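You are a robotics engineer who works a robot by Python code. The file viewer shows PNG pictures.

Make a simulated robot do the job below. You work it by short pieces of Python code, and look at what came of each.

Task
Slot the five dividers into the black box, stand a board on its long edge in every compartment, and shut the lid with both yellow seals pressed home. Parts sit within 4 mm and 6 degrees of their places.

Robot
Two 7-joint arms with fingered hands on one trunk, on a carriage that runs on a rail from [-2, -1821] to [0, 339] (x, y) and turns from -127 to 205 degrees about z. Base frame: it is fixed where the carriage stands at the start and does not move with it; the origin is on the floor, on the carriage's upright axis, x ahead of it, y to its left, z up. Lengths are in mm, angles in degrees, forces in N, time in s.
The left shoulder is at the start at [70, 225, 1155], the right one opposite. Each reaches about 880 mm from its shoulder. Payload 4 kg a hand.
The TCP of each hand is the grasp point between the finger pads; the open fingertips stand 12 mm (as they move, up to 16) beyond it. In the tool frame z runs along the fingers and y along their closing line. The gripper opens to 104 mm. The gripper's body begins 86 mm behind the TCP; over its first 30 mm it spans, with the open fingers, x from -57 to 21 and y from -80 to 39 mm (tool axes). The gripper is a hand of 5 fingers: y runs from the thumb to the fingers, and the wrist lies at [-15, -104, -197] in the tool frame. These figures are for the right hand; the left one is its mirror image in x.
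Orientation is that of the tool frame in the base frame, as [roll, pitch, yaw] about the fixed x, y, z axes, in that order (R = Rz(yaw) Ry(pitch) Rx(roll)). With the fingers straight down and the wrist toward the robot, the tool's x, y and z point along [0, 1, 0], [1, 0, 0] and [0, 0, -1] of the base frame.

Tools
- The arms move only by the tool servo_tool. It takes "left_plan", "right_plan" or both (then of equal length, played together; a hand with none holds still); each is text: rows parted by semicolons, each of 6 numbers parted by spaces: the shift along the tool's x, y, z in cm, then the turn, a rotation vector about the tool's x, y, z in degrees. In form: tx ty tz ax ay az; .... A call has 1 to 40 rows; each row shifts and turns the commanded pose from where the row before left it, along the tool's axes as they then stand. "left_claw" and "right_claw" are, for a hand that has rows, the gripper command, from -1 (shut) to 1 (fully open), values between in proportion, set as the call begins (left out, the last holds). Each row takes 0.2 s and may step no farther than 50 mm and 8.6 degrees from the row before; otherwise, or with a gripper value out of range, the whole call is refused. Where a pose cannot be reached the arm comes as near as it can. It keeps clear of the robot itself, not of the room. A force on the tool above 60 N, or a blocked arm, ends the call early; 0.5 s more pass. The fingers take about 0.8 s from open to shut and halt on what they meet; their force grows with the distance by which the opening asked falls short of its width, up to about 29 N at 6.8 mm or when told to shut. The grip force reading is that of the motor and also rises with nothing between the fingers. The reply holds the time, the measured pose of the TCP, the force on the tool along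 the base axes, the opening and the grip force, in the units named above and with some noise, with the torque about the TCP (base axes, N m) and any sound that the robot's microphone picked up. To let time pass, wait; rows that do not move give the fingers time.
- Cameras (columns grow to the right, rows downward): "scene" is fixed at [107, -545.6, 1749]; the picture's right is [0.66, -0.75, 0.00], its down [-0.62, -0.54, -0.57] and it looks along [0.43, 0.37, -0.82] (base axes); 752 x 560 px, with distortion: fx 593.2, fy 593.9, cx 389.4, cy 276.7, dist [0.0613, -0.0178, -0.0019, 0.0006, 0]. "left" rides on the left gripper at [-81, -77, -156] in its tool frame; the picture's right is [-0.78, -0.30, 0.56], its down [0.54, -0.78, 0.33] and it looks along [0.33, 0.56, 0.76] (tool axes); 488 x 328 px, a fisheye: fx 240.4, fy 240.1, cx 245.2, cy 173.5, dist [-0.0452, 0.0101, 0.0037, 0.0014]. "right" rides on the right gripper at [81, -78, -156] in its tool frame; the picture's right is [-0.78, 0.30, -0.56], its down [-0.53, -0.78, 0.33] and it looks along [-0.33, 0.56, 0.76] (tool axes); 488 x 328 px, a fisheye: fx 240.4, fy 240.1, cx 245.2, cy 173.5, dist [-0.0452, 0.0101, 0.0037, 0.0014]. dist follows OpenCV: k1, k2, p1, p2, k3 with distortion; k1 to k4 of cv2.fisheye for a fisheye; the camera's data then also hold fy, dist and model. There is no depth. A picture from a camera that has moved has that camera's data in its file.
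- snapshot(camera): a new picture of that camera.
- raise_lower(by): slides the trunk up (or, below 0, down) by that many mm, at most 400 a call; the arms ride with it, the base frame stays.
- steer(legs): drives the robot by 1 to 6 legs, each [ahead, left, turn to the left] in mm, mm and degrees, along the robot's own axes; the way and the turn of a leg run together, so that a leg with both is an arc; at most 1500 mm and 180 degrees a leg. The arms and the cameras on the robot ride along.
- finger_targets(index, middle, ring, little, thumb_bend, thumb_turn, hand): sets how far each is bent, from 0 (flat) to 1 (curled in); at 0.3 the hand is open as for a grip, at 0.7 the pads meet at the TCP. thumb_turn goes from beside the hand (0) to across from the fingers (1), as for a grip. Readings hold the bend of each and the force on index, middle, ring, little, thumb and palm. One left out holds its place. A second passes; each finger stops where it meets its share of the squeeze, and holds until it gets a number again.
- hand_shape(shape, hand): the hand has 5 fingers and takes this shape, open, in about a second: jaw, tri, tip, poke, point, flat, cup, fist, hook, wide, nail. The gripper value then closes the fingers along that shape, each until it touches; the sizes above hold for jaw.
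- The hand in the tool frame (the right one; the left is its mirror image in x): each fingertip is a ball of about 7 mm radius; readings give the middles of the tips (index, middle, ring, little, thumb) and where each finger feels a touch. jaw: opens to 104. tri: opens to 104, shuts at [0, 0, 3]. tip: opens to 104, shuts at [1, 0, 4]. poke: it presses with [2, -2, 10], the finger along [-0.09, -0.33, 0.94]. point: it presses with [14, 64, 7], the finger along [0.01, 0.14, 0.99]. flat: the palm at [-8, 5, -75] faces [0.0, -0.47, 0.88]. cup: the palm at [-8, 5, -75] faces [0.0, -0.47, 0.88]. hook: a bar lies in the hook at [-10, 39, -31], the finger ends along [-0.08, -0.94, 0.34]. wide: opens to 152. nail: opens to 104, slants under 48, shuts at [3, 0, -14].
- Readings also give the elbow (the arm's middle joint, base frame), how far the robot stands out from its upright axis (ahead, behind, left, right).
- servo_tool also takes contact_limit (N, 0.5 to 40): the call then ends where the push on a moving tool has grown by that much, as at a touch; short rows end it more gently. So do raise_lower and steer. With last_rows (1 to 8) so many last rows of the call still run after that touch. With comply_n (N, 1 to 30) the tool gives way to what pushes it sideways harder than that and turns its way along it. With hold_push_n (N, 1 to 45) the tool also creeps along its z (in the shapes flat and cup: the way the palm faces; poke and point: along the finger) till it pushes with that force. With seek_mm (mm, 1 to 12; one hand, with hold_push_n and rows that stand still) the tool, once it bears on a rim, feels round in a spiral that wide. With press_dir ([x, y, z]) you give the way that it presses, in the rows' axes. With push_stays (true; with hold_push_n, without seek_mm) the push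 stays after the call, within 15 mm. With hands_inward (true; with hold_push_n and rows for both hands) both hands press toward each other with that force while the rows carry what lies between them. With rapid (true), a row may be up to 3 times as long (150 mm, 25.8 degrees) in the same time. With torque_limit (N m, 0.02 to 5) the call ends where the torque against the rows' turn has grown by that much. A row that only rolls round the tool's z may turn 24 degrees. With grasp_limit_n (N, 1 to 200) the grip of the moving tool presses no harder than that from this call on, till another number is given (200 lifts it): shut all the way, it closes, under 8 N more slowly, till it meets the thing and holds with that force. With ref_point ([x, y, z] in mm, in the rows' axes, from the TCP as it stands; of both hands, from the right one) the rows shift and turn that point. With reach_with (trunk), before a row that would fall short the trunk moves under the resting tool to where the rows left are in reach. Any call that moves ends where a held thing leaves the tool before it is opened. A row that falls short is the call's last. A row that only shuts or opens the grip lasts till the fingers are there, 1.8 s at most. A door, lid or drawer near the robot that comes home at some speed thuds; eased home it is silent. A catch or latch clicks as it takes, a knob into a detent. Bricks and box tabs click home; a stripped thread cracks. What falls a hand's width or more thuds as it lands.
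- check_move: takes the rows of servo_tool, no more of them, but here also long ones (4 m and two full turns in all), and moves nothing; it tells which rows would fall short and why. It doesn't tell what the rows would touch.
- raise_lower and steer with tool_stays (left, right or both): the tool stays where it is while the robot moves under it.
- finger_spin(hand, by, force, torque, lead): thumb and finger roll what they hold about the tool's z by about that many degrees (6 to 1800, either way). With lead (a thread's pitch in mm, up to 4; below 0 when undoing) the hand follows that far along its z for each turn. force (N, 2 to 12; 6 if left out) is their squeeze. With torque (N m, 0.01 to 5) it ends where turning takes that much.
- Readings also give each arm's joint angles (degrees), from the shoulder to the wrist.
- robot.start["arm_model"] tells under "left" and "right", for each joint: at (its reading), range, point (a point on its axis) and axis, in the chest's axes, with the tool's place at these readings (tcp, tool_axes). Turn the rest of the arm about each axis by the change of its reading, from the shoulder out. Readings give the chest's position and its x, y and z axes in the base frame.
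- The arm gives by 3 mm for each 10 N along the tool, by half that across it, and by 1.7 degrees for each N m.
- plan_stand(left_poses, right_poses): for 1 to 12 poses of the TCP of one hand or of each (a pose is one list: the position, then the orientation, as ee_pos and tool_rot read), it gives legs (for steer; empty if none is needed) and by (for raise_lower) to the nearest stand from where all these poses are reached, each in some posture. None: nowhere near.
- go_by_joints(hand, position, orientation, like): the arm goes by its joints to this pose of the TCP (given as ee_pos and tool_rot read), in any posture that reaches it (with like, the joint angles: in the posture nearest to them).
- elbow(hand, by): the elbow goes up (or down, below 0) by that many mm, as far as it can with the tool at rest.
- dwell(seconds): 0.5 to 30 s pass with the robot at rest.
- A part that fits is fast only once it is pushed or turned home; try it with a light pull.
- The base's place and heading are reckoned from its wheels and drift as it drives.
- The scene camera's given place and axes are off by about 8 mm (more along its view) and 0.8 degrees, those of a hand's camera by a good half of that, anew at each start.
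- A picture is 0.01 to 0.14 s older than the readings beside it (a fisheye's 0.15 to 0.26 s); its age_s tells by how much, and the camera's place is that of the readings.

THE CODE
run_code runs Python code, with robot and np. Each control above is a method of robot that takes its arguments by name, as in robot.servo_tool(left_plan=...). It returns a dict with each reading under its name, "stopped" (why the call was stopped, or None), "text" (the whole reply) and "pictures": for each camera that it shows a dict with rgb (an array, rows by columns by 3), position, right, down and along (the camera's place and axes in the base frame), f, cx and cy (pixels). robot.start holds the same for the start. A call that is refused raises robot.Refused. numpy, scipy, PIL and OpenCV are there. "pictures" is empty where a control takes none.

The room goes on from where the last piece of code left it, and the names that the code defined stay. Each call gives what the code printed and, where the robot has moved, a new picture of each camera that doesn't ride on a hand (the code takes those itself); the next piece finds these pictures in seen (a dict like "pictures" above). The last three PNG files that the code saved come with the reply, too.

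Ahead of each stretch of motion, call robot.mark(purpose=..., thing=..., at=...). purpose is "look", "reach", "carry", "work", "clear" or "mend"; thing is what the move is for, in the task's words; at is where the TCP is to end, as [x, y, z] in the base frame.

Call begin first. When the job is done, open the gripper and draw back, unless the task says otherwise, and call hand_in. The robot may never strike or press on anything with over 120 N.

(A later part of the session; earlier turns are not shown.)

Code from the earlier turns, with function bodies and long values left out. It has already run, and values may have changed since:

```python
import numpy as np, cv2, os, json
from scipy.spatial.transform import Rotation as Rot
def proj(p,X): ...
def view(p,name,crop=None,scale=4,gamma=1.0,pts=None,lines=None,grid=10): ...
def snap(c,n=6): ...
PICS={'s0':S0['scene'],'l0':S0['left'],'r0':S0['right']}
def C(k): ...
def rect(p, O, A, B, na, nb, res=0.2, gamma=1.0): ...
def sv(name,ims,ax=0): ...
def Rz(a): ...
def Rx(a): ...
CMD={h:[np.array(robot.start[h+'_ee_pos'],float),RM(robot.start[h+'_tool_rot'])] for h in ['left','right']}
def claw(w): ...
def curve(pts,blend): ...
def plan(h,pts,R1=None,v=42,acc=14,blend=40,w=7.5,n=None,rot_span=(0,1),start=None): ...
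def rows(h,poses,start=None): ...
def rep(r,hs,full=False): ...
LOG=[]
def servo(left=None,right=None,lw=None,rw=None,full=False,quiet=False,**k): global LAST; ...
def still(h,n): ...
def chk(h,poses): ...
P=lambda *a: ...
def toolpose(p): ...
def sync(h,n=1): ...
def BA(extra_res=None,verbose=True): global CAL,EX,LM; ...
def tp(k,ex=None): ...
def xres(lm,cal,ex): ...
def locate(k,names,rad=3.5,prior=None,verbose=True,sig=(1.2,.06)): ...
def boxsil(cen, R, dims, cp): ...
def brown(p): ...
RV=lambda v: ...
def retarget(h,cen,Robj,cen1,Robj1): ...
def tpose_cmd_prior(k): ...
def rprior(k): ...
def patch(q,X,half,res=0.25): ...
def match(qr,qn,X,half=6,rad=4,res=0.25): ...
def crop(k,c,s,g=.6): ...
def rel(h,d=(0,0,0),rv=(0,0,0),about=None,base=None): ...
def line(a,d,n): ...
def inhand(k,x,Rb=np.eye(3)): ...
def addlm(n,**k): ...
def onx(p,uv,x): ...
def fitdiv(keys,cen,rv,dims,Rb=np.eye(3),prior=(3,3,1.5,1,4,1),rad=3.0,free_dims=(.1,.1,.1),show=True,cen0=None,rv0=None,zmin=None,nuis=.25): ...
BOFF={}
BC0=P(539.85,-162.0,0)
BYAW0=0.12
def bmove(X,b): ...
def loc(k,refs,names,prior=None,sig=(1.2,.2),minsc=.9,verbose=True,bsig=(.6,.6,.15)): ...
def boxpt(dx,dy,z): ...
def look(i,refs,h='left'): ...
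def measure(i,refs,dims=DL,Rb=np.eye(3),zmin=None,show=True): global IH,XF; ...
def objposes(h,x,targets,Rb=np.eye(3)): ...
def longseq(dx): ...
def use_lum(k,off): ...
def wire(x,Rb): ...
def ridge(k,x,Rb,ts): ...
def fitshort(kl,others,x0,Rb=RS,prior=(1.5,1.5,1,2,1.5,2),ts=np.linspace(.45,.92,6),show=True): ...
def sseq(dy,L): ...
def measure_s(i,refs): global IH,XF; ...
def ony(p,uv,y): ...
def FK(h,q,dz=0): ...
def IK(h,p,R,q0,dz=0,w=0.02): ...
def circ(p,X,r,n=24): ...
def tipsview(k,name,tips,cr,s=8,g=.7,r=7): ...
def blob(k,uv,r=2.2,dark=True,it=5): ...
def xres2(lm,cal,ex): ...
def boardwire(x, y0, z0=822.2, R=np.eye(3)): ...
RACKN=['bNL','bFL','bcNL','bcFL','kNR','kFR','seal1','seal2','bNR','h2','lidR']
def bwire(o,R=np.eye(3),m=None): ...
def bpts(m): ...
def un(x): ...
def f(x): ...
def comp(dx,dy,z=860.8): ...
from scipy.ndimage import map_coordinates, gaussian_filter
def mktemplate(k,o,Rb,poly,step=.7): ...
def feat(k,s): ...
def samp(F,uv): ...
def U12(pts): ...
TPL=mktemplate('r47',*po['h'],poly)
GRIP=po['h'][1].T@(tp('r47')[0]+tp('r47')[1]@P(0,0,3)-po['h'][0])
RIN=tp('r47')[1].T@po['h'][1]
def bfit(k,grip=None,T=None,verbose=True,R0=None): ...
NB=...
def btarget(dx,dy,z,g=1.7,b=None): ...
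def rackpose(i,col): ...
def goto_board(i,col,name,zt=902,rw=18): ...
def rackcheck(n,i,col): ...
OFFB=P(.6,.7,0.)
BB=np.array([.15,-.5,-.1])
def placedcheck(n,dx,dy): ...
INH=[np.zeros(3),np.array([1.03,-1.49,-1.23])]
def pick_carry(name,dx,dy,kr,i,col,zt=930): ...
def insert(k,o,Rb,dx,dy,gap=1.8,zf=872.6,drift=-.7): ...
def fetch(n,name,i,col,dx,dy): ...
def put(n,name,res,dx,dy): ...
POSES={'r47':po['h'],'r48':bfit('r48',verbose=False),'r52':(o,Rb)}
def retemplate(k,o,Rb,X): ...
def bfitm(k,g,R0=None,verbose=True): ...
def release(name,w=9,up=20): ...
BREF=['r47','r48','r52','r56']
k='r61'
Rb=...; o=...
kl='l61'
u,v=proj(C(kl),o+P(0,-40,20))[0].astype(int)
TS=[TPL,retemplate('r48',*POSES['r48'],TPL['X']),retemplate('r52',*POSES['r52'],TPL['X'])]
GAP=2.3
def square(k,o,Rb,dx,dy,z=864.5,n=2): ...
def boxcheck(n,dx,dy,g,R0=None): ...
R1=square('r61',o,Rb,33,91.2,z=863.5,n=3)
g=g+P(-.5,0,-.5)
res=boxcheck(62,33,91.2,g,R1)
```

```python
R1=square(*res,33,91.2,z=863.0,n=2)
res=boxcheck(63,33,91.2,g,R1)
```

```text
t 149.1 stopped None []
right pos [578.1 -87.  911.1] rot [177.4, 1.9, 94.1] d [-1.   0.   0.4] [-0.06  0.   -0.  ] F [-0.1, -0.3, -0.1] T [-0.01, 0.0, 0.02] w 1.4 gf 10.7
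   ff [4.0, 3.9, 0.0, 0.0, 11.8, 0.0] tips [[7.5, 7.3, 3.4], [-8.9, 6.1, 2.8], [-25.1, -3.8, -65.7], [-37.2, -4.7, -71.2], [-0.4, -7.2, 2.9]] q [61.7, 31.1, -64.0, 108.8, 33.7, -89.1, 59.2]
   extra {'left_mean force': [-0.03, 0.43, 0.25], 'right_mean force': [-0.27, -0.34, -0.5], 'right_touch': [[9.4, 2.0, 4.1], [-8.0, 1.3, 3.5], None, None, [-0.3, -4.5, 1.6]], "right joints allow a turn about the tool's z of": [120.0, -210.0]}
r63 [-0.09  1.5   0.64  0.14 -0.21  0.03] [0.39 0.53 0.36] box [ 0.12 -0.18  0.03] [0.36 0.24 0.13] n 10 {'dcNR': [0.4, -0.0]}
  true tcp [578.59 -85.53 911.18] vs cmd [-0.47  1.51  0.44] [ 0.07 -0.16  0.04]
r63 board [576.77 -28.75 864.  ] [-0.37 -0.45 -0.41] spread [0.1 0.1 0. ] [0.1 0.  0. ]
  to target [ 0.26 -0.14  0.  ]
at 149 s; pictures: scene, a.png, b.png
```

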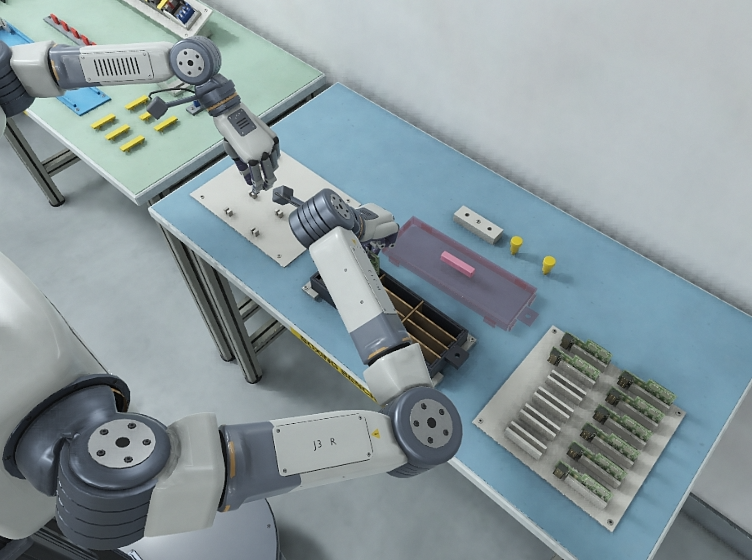

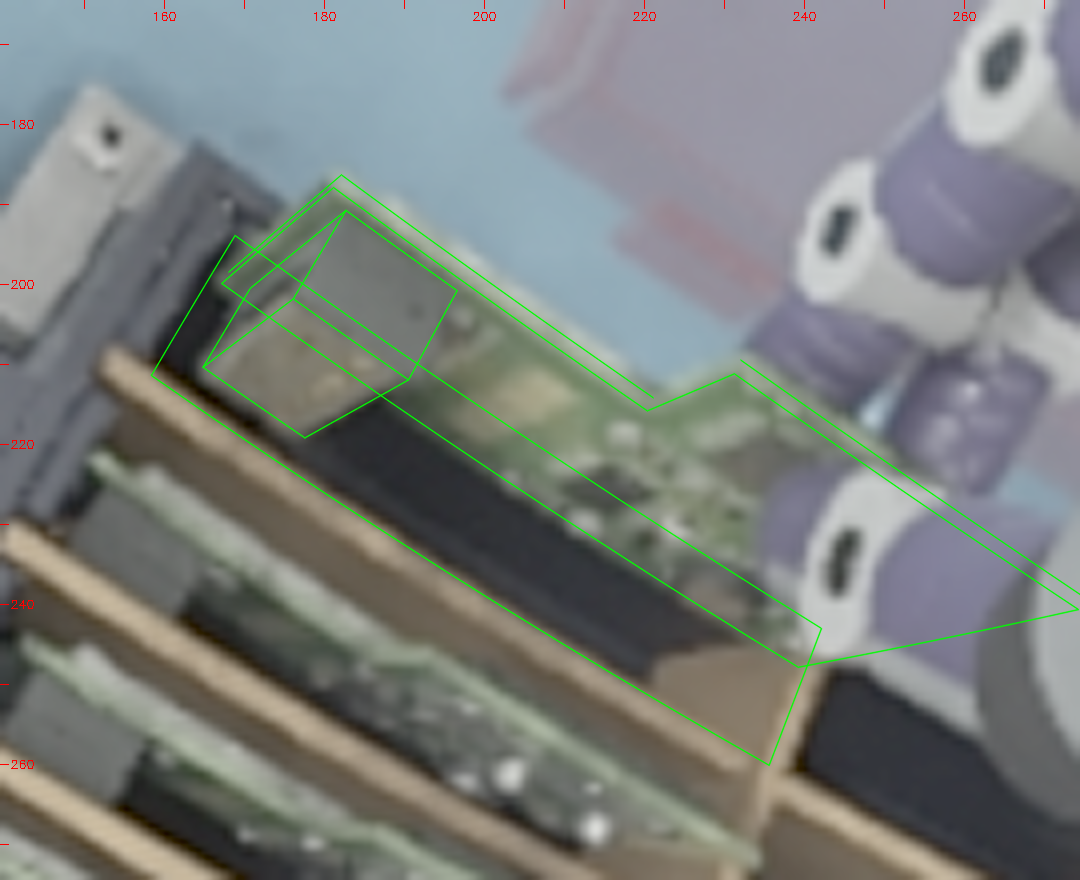

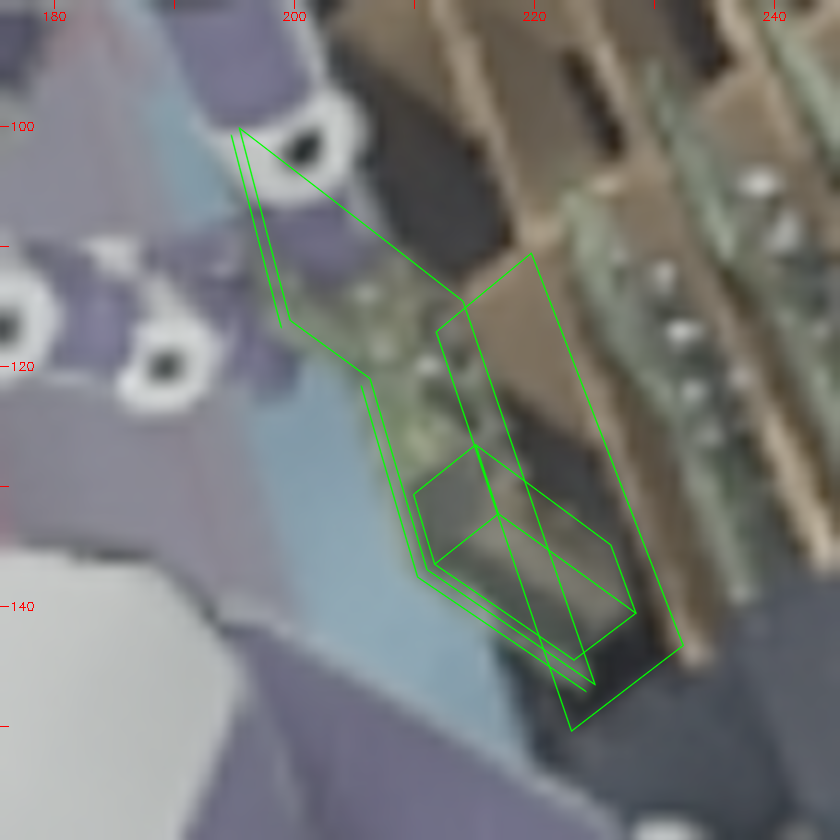

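```python
def divprof(k,dxs,dy0,dy1,b=None,z=860.8):
    p=C(k); b=BOFF.get(k,BB) if b is None else b
    im=PICS[k]['rgb'].astype(np.float32); F=(im[...,0]-im[...,2])+.3*im[...,0]
    out=[]
    for dx in dxs:
        xs=np.arange(-4,4.01,.2); ys=np.linspace(dy0,dy1,15)
        X=np.array([[BC0+P(b[0],b[1],z)+Rz(BYAW0+b[2])@P(dx+x,y,0) for x in xs] for y in ys]).reshape(-1,3)
        uv=proj(p,X); pr=map_coordinates(im.mean(2),[uv[:,1],uv[:,0]],order=3).reshape(len(ys),-1).mean(0)
        i=pr.argmax(); lo=pr[:i+1].min(); hi=pr[i:].min()
        try:
            a=np.interp((pr[i]+lo)/2,pr[pr[:i+1].argmin():i+1],xs[pr[:i+1].argmin():i+1]); j=i+pr[i:].argmin(); c=np.interp((pr[i]+hi)/2,pr[i:j+1][::-1],xs[i:j+1][::-1])
            out.append((round(dx+a,1),round(dx+c,1)))
        except Exception as e: out.append(None)
    return out
for k in ['r47','r50','r53','r56','r58','r60','r61','r62','r63']:
    print(k,BOFF[k].round(2),divprof(k,(-22,0,22),122,134))
for k in ['s51','s44']:
    print(k,[divprof(k,(-22,0,22),a,a+25,b=BB) for a in (105,15,-75,-130)])
print('r44',[divprof('r44',(-22,0,22),a,a+25,b=BB) for a in (-75,-130)])
```

```text
r47 [ 0.29 -0.58 -0.03] [(np.float64(-23.3), np.float64(-20.5)), (np.float64(-1.2), np.float64(2.1)), (np.float64(20.9), np.float64(24.3))]
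r50 [-0.01 -0.48 -0.14] [(np.float64(-23.4), np.float64(-20.2)), (np.float64(-1.3), np.float64(2.1)), (np.float64(20.8), np.float64(24.2))]
r53 [ 0.13 -0.41 -0.11] [(np.float64(-23.6), np.float64(-20.5)), (np.float64(-1.3), np.float64(1.9)), (np.float64(20.7), np.float64(24.0))]
r56 [ 0.27 -0.79 -0.03] [(np.float64(-23.7), np.float64(-20.6)), (np.float64(-1.4), np.float64(1.8)), (np.float64(21.4), np.float64(24.0))]
r58 [ 0.17 -0.34  0.01] [(np.float64(-23.4), np.float64(-20.3)), (np.float64(-1.8), np.float64(1.4)), (np.float64(21.4), np.float64(24.5))]
r60 [ 0.16 -1.11 -0.03] [(np.float64(-23.8), np.float64(-20.7)), (np.float64(-2.2), np.float64(1.0)), (np.float64(21.0), np.float64(24.1))]
r61 [ 0.34 -0.98  0.03] [(np.float64(-24.3), np.float64(-21.1)), (np.float64(-2.5), np.float64(0.6)), (np.float64(20.3), np.float64(23.0))]
r62 [ 0.51 -0.37 -0.11] [(np.float64(-24.5), np.float64(-21.4)), (np.float64(-2.9), np.float64(0.2)), (np.float64(20.1), np.float64(23.3))]
r63 [ 0.12 -0.18  0.03] [(np.float64(-23.9), np.float64(-20.8)), (np.float64(-2.2), np.float64(0.9)), (np.float64(20.7), np.float64(24.0))]
s51 [[(np.float64(-23.3), np.float64(-20.2)), (np.float64(-1.3), np.float64(2.0)), (np.float64(20.7), np.float64(24.0))], [(np.float64(-23.4), np.float64(-20.2)), (np.float64(-1.3), np.float64(1.9)), (np.float64(20.7), np.float64(24.0))], [(np.float64(-23.4), np.float64(-20.3)), (np.float64(-1.3), np.float64(1.9)), (np.float64(20.7), np.float64(24.0))], [(np.float64(-23.4), np.float64(-20.4)), (np.float64(-1.3), np.float64(1.8)), (np.float64(20.8), np.float64(24.0))]]
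s44 [[(np.float64(-23.5), np.float64(-20.3)), (np.float64(-1.2), np.float64(2.0)), (np.float64(20.7), np.float64(24.0))], [(np.float64(-23.5), np.float64(-20.3)), (np.float64(-1.3), np.float64(1.9)), (np.float64(20.7), np.float64(24.0))], [(np.float64(-23.4), np.float64(-20.3)), (np.float64(-1.3), np.float64(1.9)), (np.float64(20.7), np.float64(24.0))], [(np.float64(-23.4), np.float64(-20.4)), (np.float64(-1.3), np.float64(1.8)), (np.float64(20.8), np.float64(24.0))]]
r44 [[(np.float64(-23.8), np.float64(-20.7)), (np.float64(-1.9), np.float64(1.4)), (np.float64(20.2), np.float64(23.4))], [(np.float64(-23.8), np.float64(-20.7)), (np.float64(-1.7), np.float64(1.4)), (np.float64(20.4), np.float64(23.7))]]
at 149 s; pictures: none, as the robot has not moved
```

```python
def wallfix(k,dx,dy):
    if dx<-30: return 0.
    m=divprof(k,(dx-11,),dy+22,dy+40)[0]
    if m is None or abs(m[1]-m[0]-3.1)>.7: print('  wall unclear',m); return .3
    e=float((m[0]+m[1])/2-(dx-11)); print('  wall offset',round(e,2)); return float(np.clip(e,-1,1))
def insert(k,o,Rb,dx,dy,zf=872.6,drift=-1.0):
    o1,R1=btarget(dx,dy,min(o[2]-.5,865),GAP+wallfix(k,dx,dy),BOFF[k]); R1=RV((0,-.4,0))@R1
    t,R=tp(k); Q=R1@Rb.T; t1=o1+Q@(t-o)
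    INH.append(np.degrees(Rot.from_matrix(Rb@(R@RIN).T).as_rotvec()))
    a=(CMD['right'][0]+t1-t,Q@CMD['right'][1]); dz=zf-t1[2]
    ps=[a,(a[0]+P(0,0,-2),a[1])]; ln=line(ps[-1],(0,0,dz+2),8)
    ps+=[(p+P(drift*max(0,j-1)/6,0,0),R_) for j,(p,R_) in enumerate(ln)]
    return servo(right=ps,contact_limit=2.5)
robot.mark(purpose='carry',thing='fourth board',at=[578,-87,873])
put(64,'fourth board',res,33,91.2)
```

```text
wall offset 0.3
t 151.5 stopped None []
right pos [578.6 -87.5 873.1] rot [177.4, 1.3, 94.9] d [-0.6 -0.1  0.9] [0.17 0.   0.24] F [-0.2, -0.9, 1.5] T [0.0, -0.03, 0.0] w 0.9 gf 10.3
   ff [5.6, 3.4, 0.0, 0.1, 11.8, 0.0] tips [[7.5, 7.3, 3.4], [-9.8, 6.4, 2.3], [-25.1, -3.8, -65.7], [-37.2, -4.7, -71.2], [-1.3, -6.8, 3.4]] q [57.7, 31.8, -65.4, 107.3, 30.5, -84.0, 59.0]
   extra {'right_touch': [[9.3, 4.1, 4.4], [-8.3, 1.9, 3.1], None, None, [-1.2, -4.1, 2.2]], "right joints allow a turn about the tool's z of": [120.0, -210.0]}
t 154.0 stopped None []
right pos [577.9 -88.7 892.4] rot [177.4, 1.3, 94.9] d [-1.3 -1.3  0.2] [0.17 0.   0.24] F [-0.2, -0.1, 0.7] T [-0.01, 0.01, 0.0] w 9.3 gf 0.0
   ff [0.0, 0.0, 0.0, 0.0, 0.1, 0.0] tips [[9.5, 11.6, 3.6], [-8.8, 11.4, 3.0], [-24.5, -5.6, -57.4], [-36.0, -8.0, -64.0], [0.3, -11.4, 2.9]] q [60.0, 32.0, -65.0, 108.3, 32.7, -85.9, 59.0]
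   extra {"right joints allow a turn about the tool's z of": [120.0, -210.0]}
[ 0.33 -0.07  0.  ]
at 154 s; pictures: scene, a.png, b.png
```

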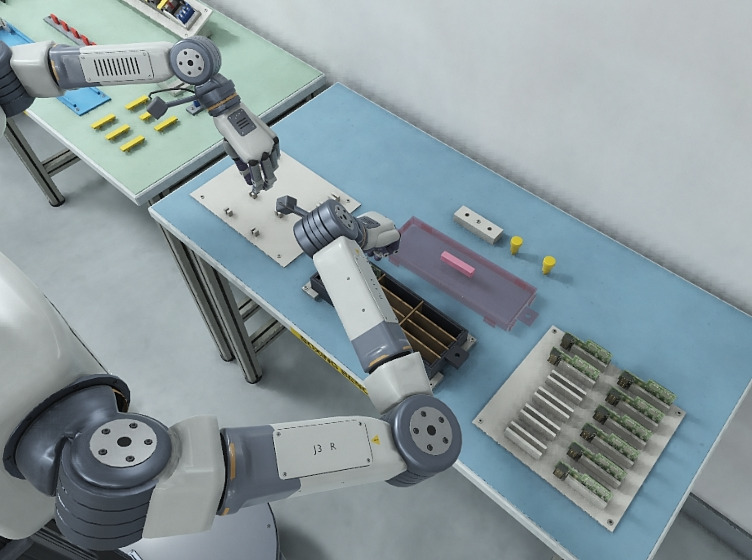

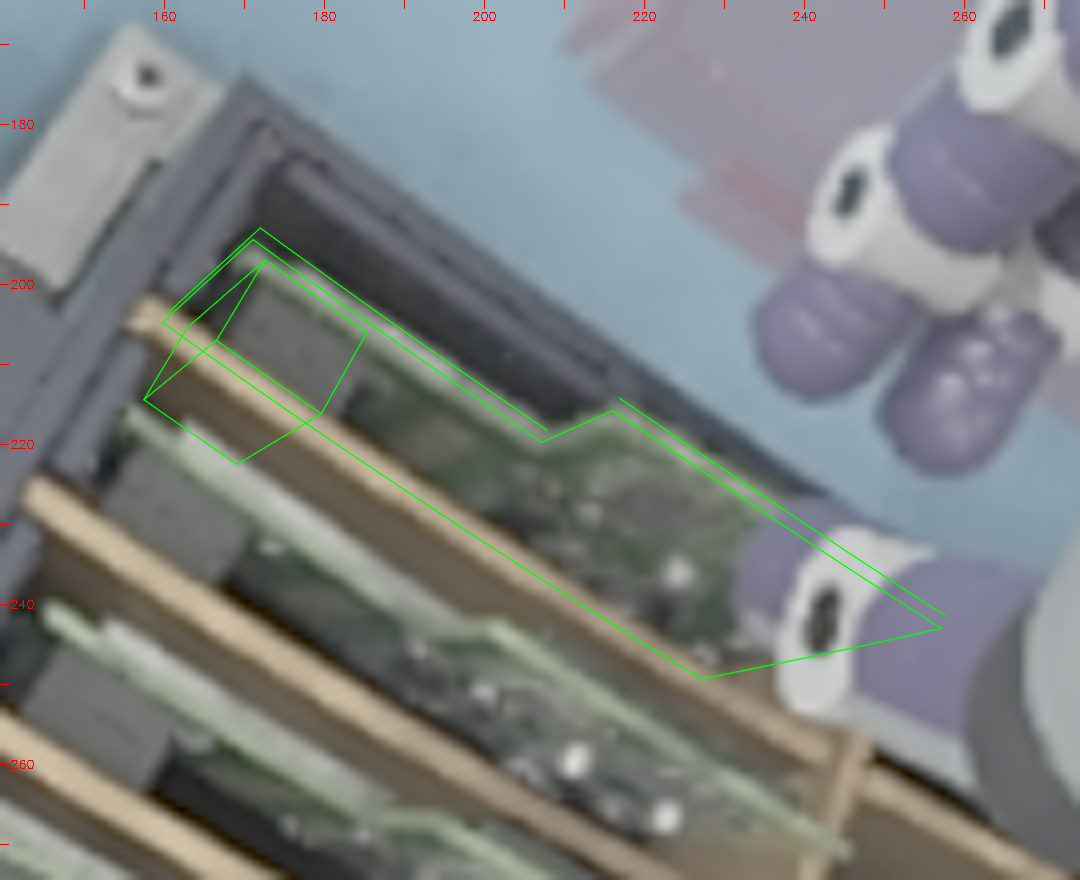

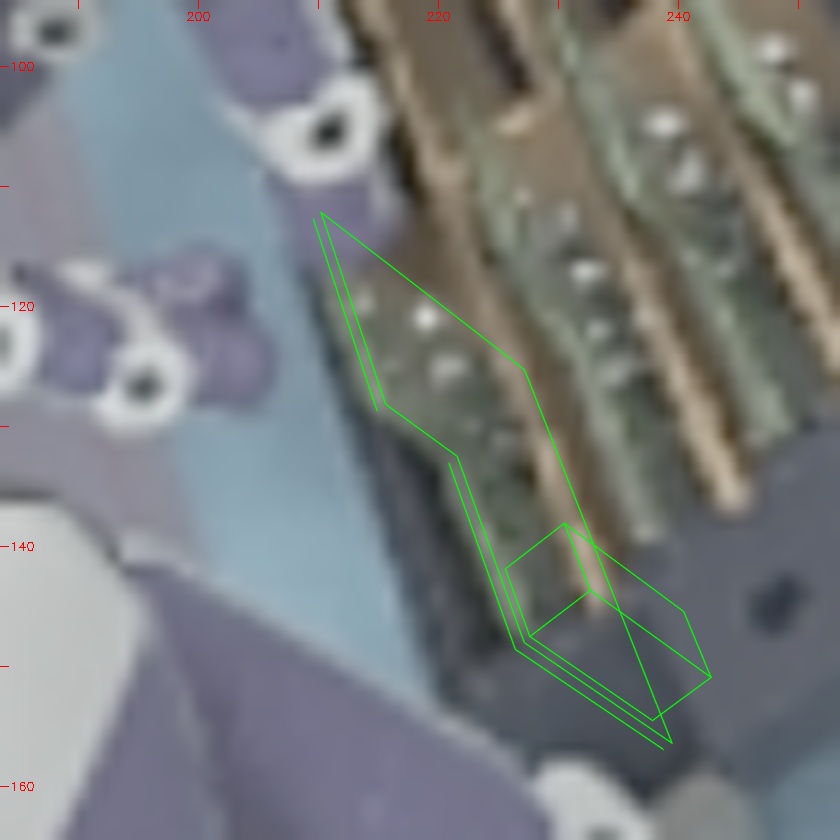

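```python
print(INH)
INH[:]=[np.array([0,0,2.]),]
def shortprof(k,dys,dx0,dx1,b=None,z=860.8):
    p=C(k); b=BOFF.get(k,BB) if b is None else b
    im=PICS[k]['rgb'].astype(np.float32); out=[]
    for dy in dys:
        xs=np.arange(-4,4.01,.2); ys=np.linspace(dx0,dx1,10)
        X=np.array([[BC0+P(b[0],b[1],z)+Rz(BYAW0+b[2])@P(y,dy+x,0) for x in xs] for y in ys]).reshape(-1,3)
        uv=proj(p,X); pr=map_coordinates(im.mean(2),[uv[:,1],uv[:,0]],order=3).reshape(len(ys),-1).mean(0)
        i=pr.argmax(); lo=pr[:i+1].min(); hi=pr[i:].min()
        a=np.interp((pr[i]+lo)/2,pr[pr[:i+1].argmin():i+1],xs[pr[:i+1].argmin():i+1]); j=i+pr[i:].argmin(); c=np.interp((pr[i]+hi)/2,pr[i:j+1][::-1],xs[i:j+1][::-1])
        out.append((float(round(dy+a,1)),float(round(dy+c,1))))
    return out
RREF=['r46','r45','r44','r51','r54']
def rackcheck(n,i,col):
    k='r%d'%n; PICS[k]=snap('right',6); loc(k,RREF,RACKN+['blkFR','hdR','lidFR','h1'],minsc=.85); print('  to grasp',(rackpose(i,col)-tp(k)[0]).round(2))
    return k
BREF=['r47','r48','r52','r56','r44','r45','l34','r0']
NB=NB+['kFR','boxFR','earRc','earRc2','boxNR','kNRe','kNRc','hdL','blkFR']
res=fetch(65,'fifth board',4,0,-33,0)
if res: print(shortprof(res[0],(45.5,),3,19),shortprof(res[0],(45.5,),25,40),divprof(res[0],(-22,0,22),22,40))
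```

```text
[array([0., 0., 0.]), array([ 1.03, -1.49, -1.23]), array([-1.2,  1.1,  6. ]), array([-1.25530273, -0.44046106,  3.70306341]), array([ 0.88311191, -1.23705618,  0.35048578])]
t 157.0 stopped None []
right pos [ 666.3 -488.5  870.5] rot [175.9, 0.3, 95.2] d [ 1.9 -0.4 -0.3] [0.23 0.05 0.12] F [0.6, 0.3, 0.4] T [0.03, -0.01, 0.01] w 19.0 gf 0.0
   ff [0.0, 0.1, 0.1, 0.1, 0.1, 0.0] tips [[9.5, 15.7, 4.2], [-9.3, 15.4, 3.2], [-25.4, -7.1, -55.4], [-36.2, -8.7, -61.5], [0.8, -17.1, 2.4]] q [57.1, 60.4, -53.9, 68.9, 74.2, -49.5, -2.3]
   extra {"right joints allow a turn about the tool's z of": [130.0, -50.0]}
r65 [ 1.37 -0.65  1.05 -0.11 -0.13 -0.01] [0.59 0.61 0.82] box [ 0.2  -1.   -0.03] [0.6  0.6  0.15] n 4 {}
  true tcp [ 668.63 -487.85  870.52] vs cmd [ 4.22  0.25 -0.27] [ 0.06 -0.06  0.04]
  to grasp [-3.02  0.05 -0.23]
HALT
at 157 s; pictures: scene, a.png
```

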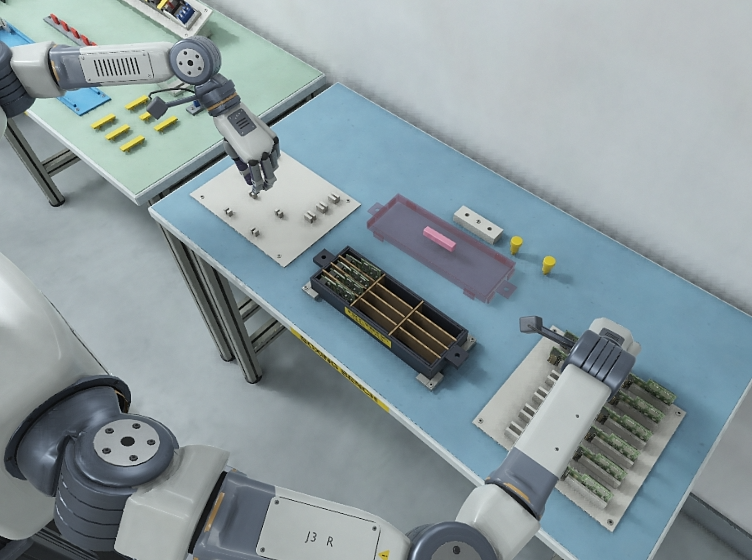

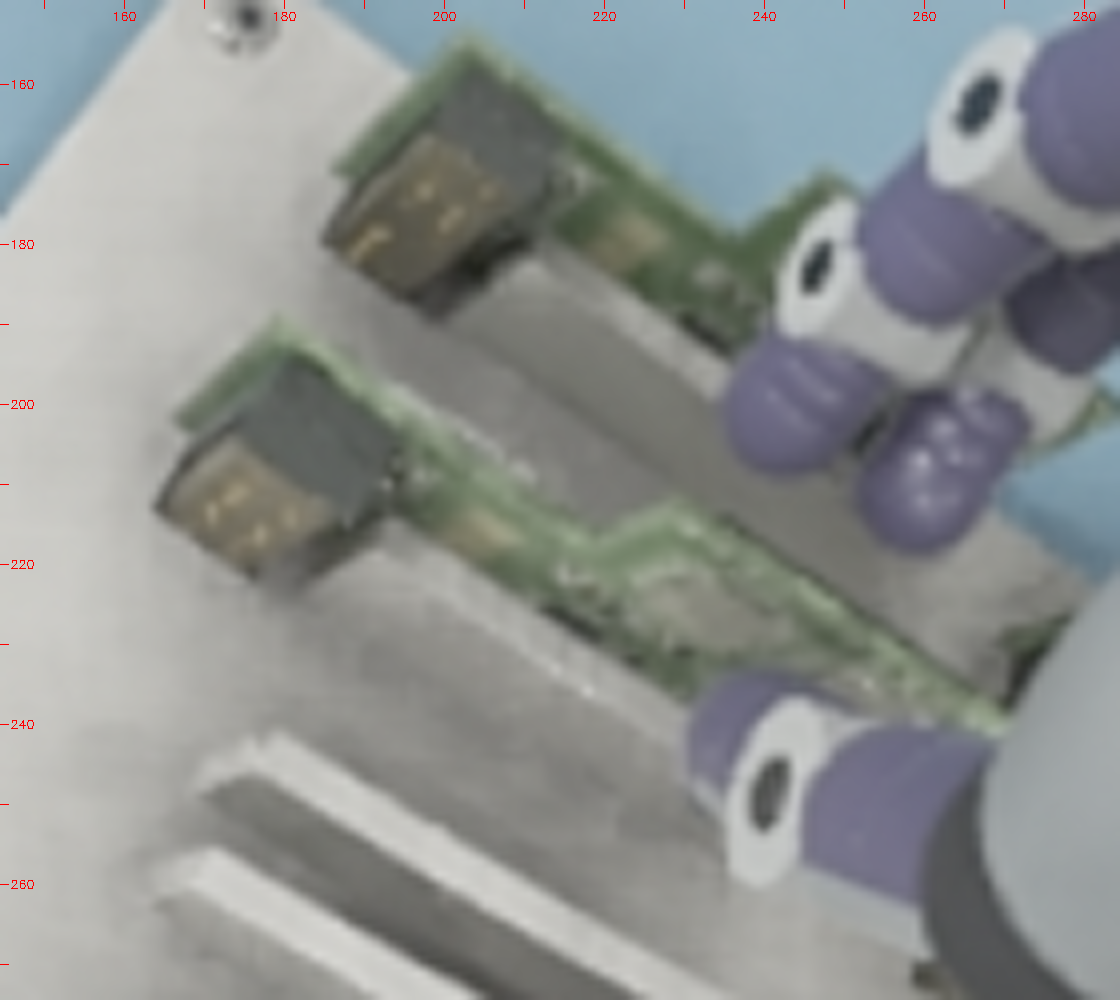

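```python
PICS['s65']=snap('scene',6); PICS['l65']=snap('left',6)
sv('a.png',[crop('s51',(340,170,580,350),5,.8),crop('s65',(340,170,580,350),5,.8)])
view(C('r65'),'b.png',scale=3,gamma=.7)
view(C('l65'),'c.png',scale=3,gamma=.7)
for r in LOG[-3:]: print({k:v for k,v in r.items() if k in('time','stopped') or 'sound' in k or 'hear' in k}); 
print(LOG[-1]['text'][:1500])
```

```text
{'stopped': None, 'time': 151.5}
{'stopped': None, 'time': 154.0}
{'stopped': None, 'time': 157.0}
time: 157.0
left_ee_pos: [529.1, 150.7, 959.4]
left_tool_rot: [179.8, 0.4, -0.2]
left_contact_force: [-0.7, -0.2, 0.0]
left_ft_torque: [0.0, 0.03, -0.02]
left_grip_width: 9.2
left_grasp_force: 0.1
left_shape: tri
left_bend: [0.67, 0.66, 0.95, 0.96, 0.66, 1.0]
left_finger forces: [0.1, 0.0, 0.0, 0.1, 0.1, 0.0]
left_fingertips: [[-7.8, 11.5, 4.5], [8.7, 11.7, 4.0], [25.6, -7.0, -55.7], [37.2, -8.1, -62.3], [-0.7, -11.8, 2.9]]
left_joint angles: [87.1, 49.2, -85.1, 94.7, 116.0, -67.2, -49.7]
left_elbow: [303.7, 469.5, 1138.3]
right_ee_pos: [666.3, -488.5, 870.5]
right_tool_rot: [175.9, 0.3, 95.2]
right_contact_force: [0.6, 0.3, 0.4]
right_ft_torque: [0.03, -0.01, 0.01]
right_grip_width: 19.0
right_grasp_force: 0.0
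right_shape: tri
right_bend: [0.63, 0.63, 0.95, 0.96, 0.63, 1.0]
right_finger forces: [0.0, 0.1, 0.1, 0.1, 0.1, 0.0]
right_fingertips: [[9.5, 15.7, 4.2], [-9.3, 15.4, 3.2], [-25.4, -7.1, -55.4], [-36.2, -8.7, -61.5], [0.8, -17.1, 2.4]]
right_joint angles: [57.1, 60.4, -53.9, 68.9, 74.2, -49.5, -2.3]
right_elbow: [226.7, -512.2, 1059.6]
right joints allow a turn about the tool's z of: [130.0, -50.0]
trunk travel left (down, up): [-649.0, 291.0]
robot x, y, heading: [-1.3, 0.2, 0.1]
stands out: [721.0, 228.0, 559.0, 2041.0]
chest position: [0.7, 0.0, 1151.4]
chest axes: [[1.0, 0.0, 0.0002], [0.0, 1.0, 0.0], [-0.0002, 0.0, 1.0]]
at 157 s; pictures: a.png, b.png, c.png
```

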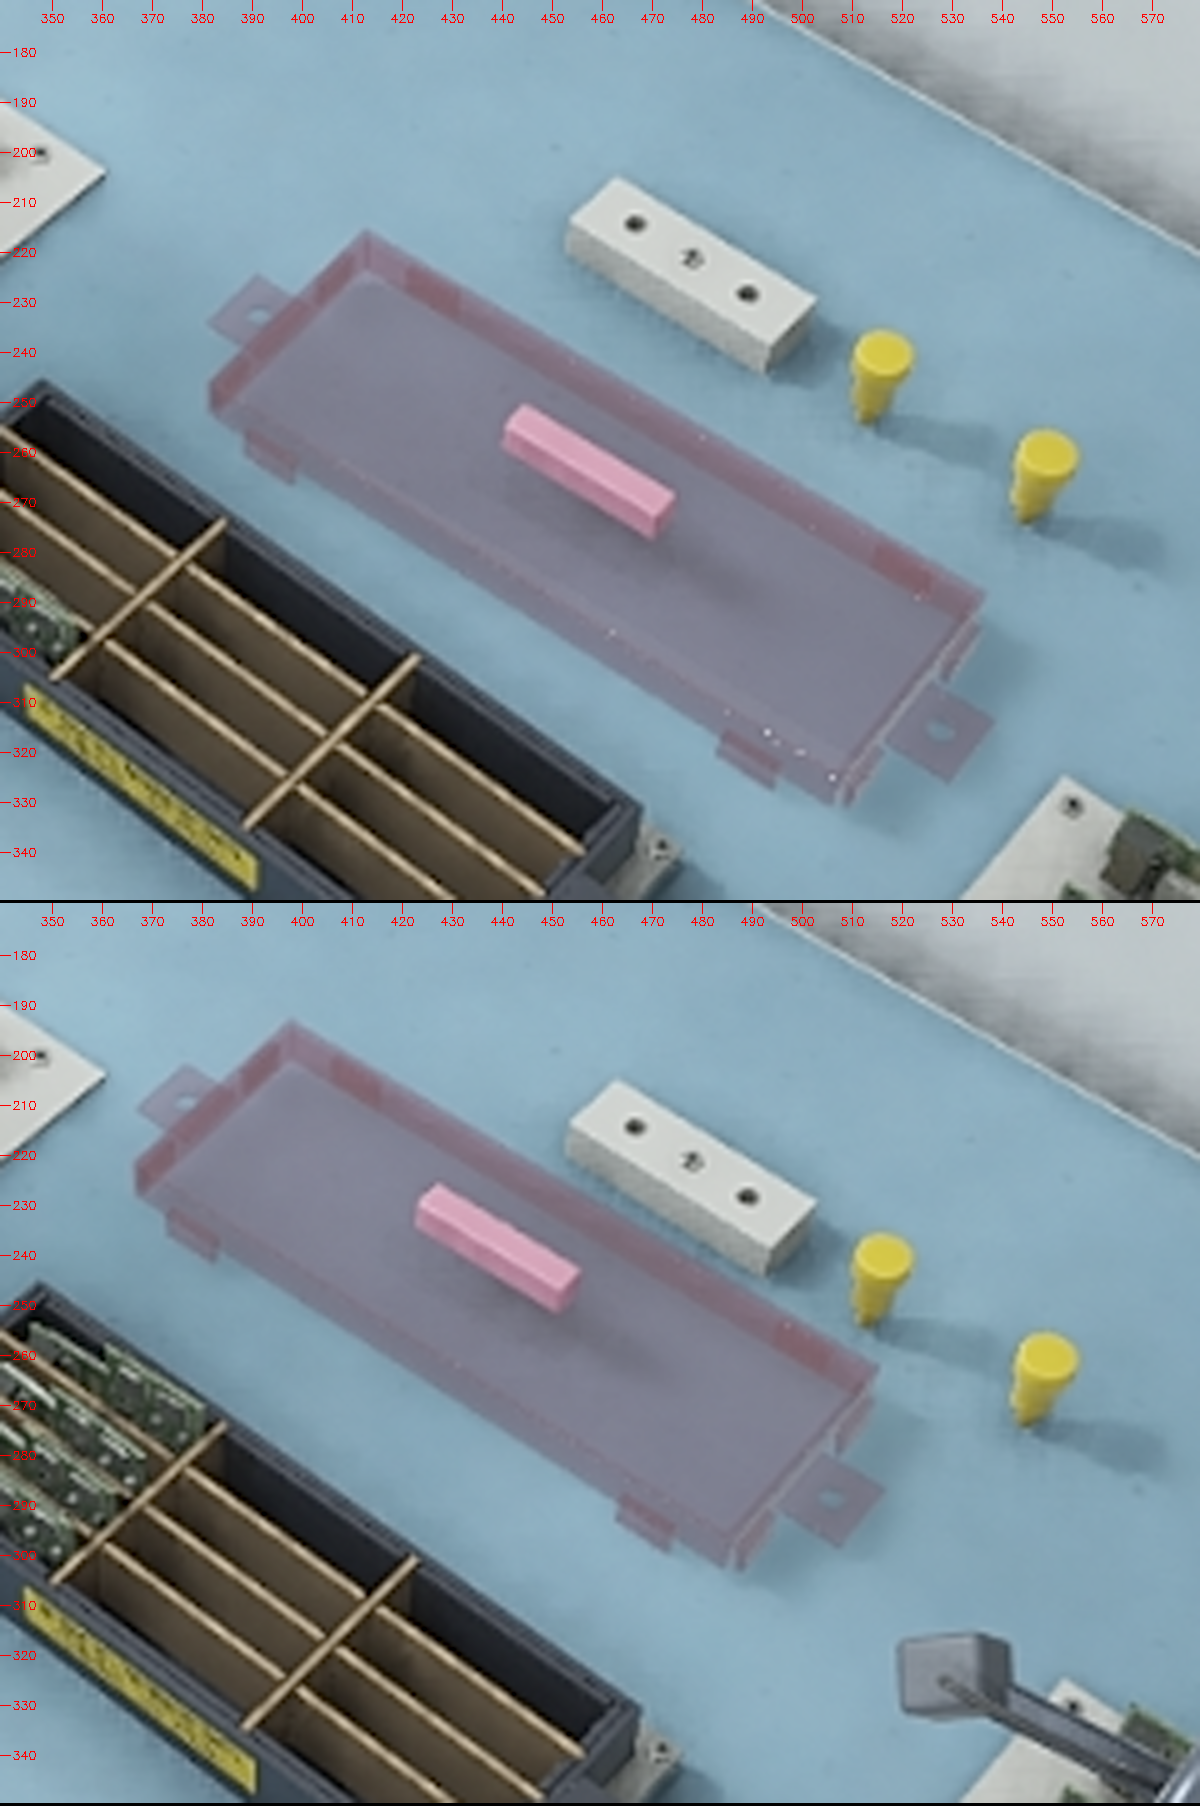

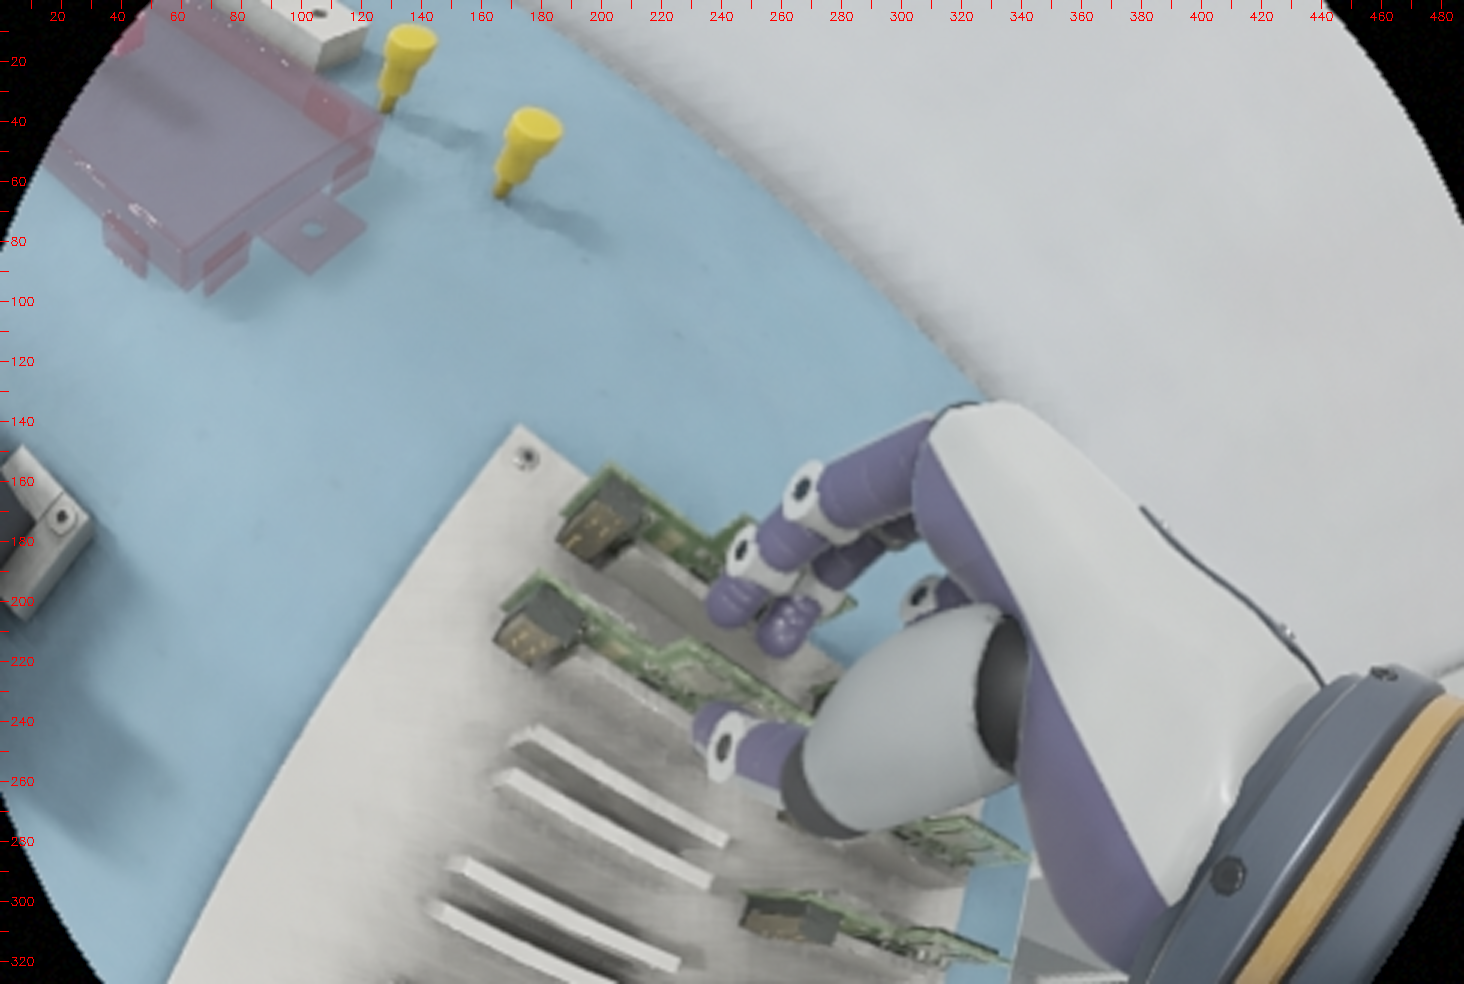

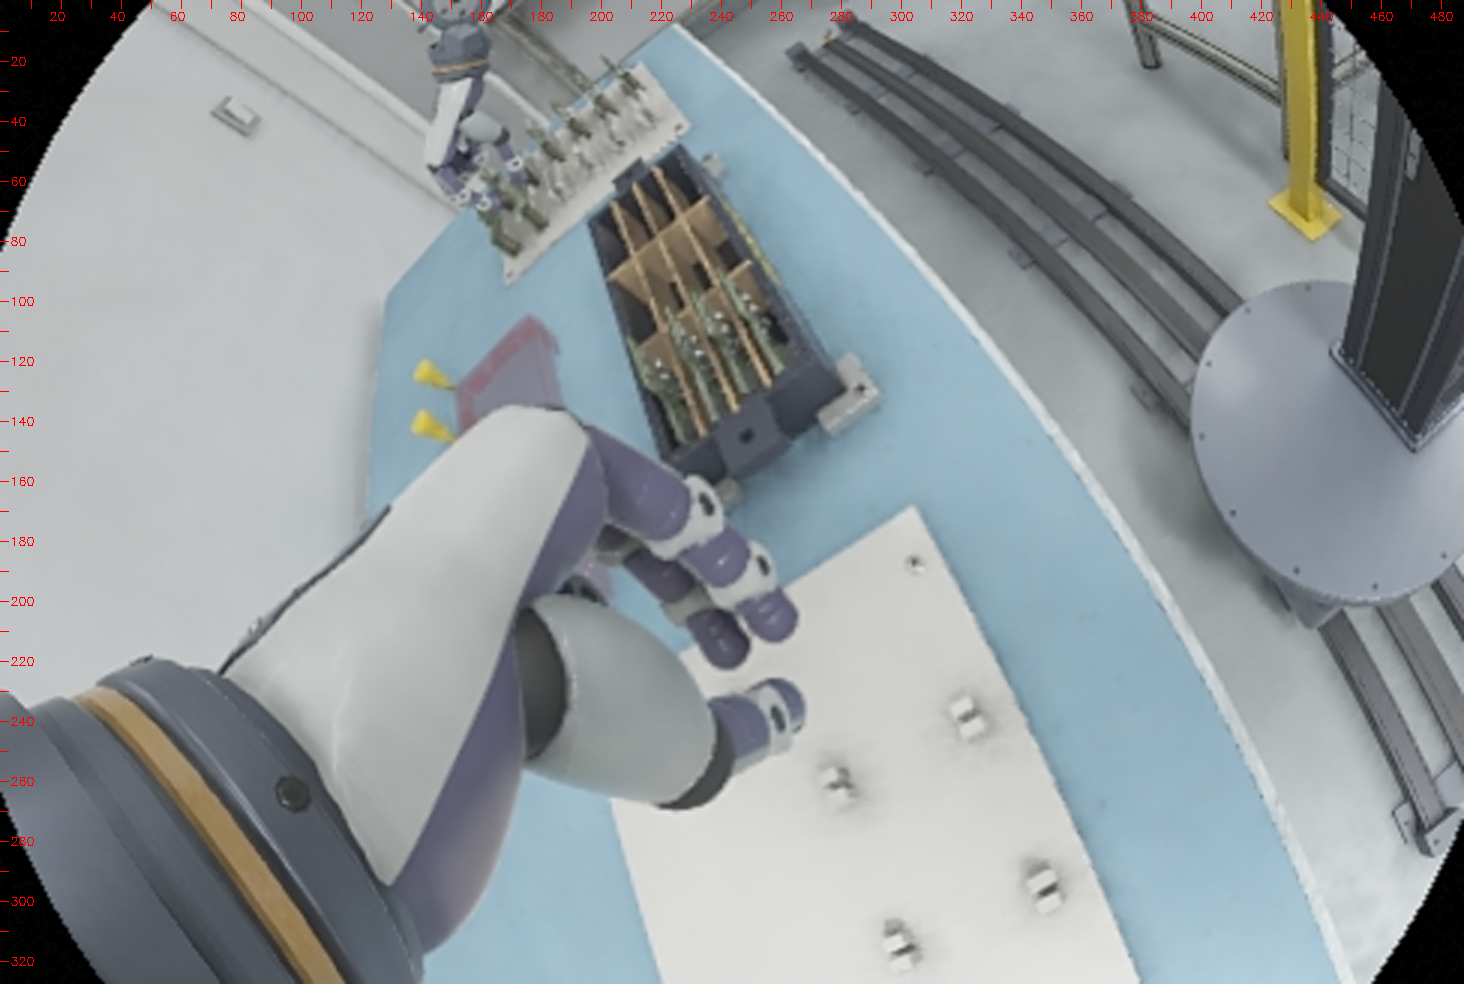

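```python
for L_ in (NB,RACKN):
    for n in ('lidL','lidR','hdL','hdR','lidFR'):
        while n in L_: L_.remove(n)
def boardoff(k,i,col):
    # place of the rack board seen in picture k, by matching its connector end against r51 (board 1 of column A)
    o0=P(544.13,-430.86,822.7); o=P(504.13+40*i+.23*col,-430.94+.084*i-110*col,822.7)
    def pat(p,o,rad): 
        return rect(p,[o[0]+8+rad,o[1]+8+rad,o[2]+33],[0,-1,0],[-1,0,0],56+2*rad,26+2*rad,.25,1.)[...,:3].astype(np.float32)
    A=pat(C('r51'),o0,0); B=pat(C(k),o,6)
    m=cv2.matchTemplate(B,A,cv2.TM_CCOEFF_NORMED); a,b=np.unravel_index(m.argmax(),m.shape)
    return P(6-a*.25,6-b*.25,0),float(m.max())
def rackcheck(n,i,col):
    k='r%d'%n
    if k not in PICS: PICS[k]=snap('right',6)
    loc(k,RREF,RACKN+['blkFR','h1'],minsc=.85); off,sc=boardoff(k,i,col)
    if sc>.7: EX[k][:3]-=off
    print('  board offset',off,round(sc,2),' to grasp',(rackpose(i,col)-tp(k)[0]).round(2))
    return k
rackcheck(54,2,0); rackcheck(59,3,0); kr=rackcheck(65,4,0)
e=rackpose(4,0)-tp(kr)[0]
robot.mark(purpose='reach',thing='fifth board',at=[665.6,-487.8,870.3])
servo(right=[rel('right',e)]); EX[kr][:3]+=e
OFFB=OFFB+P(1,0,0)
g=pick_carry('fifth board',-33,0,kr,4,0)
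res=boxcheck(66,-33,0,g)
print(shortprof(res[0],(45.5,),3,19),shortprof(res[0],(45.5,),25,40),divprof(res[0],(-22,0,22),22,40))
```

```text
r54 [ 0.11  0.4   1.26  0.02 -0.09 -0.02] [0.46 0.53 0.45] box [ 0.2  -1.   -0.03] [0.6  0.6  0.15] n 5 {}
  true tcp [ 586.24 -488.77  870.9 ] vs cmd [-78.17  -0.68   0.1 ] [ 0.23  0.02 -0.14]
  board offset [0.25 0.   0.  ] 0.96  to grasp [-0.38  0.81 -0.6 ]
r59 [ 1.08  0.9  -1.17 -0.15  0.   -0.04] [0.43 0.58 0.5 ] box [ 0.2  -1.   -0.03] [0.6  0.6  0.15] n 4 {}
  true tcp [ 626.14 -487.64  870.31] vs cmd [-38.27   0.45  -0.48] [-0.02  0.07 -0.38]
  board offset [0.5  0.25 0.  ] 0.96  to grasp [-0.03  0.01 -0.02]
r65 [ 1.34 -0.64  1.02 -0.1  -0.13 -0.02] [0.59 0.6  0.82] box [ 0.2  -1.   -0.03] [0.6  0.6  0.15] n 4 {'blkFR': [0.4, 0.0]}
  true tcp [ 668.57 -487.82  870.47] vs cmd [ 4.16  0.28 -0.32] [ 0.08 -0.05  0.04]
  board offset [0.75 0.5  0.  ] 0.94  to grasp [-2.21  0.52 -0.18]
t 157.5 stopped None []
right pos [ 663.3 -488.2  870.3] rot [175.9, 0.4, 95.0] d [ 1.1 -0.6 -0.3] [ 0.13  0.04 -0.08] F [-0.6, 0.4, -0.4] T [-0.02, 0.0, 0.03] w 19.0 gf 0.0
   ff [0.0, 0.1, 0.0, 0.1, 0.0, 0.1] tips [[9.5, 15.7, 4.2], [-9.3, 15.4, 3.2], [-25.4, -7.1, -55.4], [-36.2, -8.7, -61.5], [0.8, -17.1, 2.4]] q [56.8, 61.0, -53.9, 69.9, 74.1, -49.4, -1.7]
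   extra {"right joints allow a turn about the tool's z of": [130.0, -50.0]}
t 161.5 stopped None []
right pos [ 510.4 -178.3  914.4] rot [175.6, 0.5, 93.3] d [-0.7  0.1  0.8] [ 0.13 -0.33  0.42] F [-0.2, 0.3, -0.6] T [0.06, -0.03, -0.02] w 0.0 gf 14.8
   ff [9.0, 4.8, 0.0, 0.0, 16.3, 0.0] tips [[8.4, 6.6, 4.2], [-8.6, 4.9, 3.6], [-24.8, -5.4, -64.7], [-36.4, -5.7, -70.8], [-0.7, -7.6, 3.4]] q [55.8, 52.2, -60.8, 127.7, 37.2, -84.4, 62.4]
   extra {'left_mean force': [-0.09, 0.06, 0.16], 'right_mean force': [0.06, 0.18, 0.05], 'right_touch': [[8.3, 0.6, 3.8], [-8.9, 0.1, 3.1], None, None, [-0.2, -4.8, 3.5]], "right joints allow a turn about the tool's z of": [100.0, -230.0]}
r66 [ 0.41  0.22  0.14  0.06 -0.04  0.  ] [0.26 0.5  0.27] box [-0.31 -0.23 -0.1 ] [0.22 0.23 0.07] n 14 {'bcNL': [-0.5, -0.7], 'kNRe': [1.7, 0.4]}
  true tcp [ 511.4  -178.37  913.68] vs cmd [0.26 0.01 0.12] [ 0.16 -0.31  0.32]
r66 board [ 508.98 -124.62  861.1 ] [-3.01 -0.91  0.49] spread [0.5 0.1 0.4] [0.2 0.3 0.1]
  to target [1.09 4.38 0.  ]
[(43.9, 47.1)] [(43.9, 47.2)] [(np.float64(-23.2), np.float64(-20.1)), (np.float64(-1.7), np.float64(1.5)), (np.float64(20.7), np.float64(24.2))]
at 162 s; pictures: scene, a.png, b.png
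```

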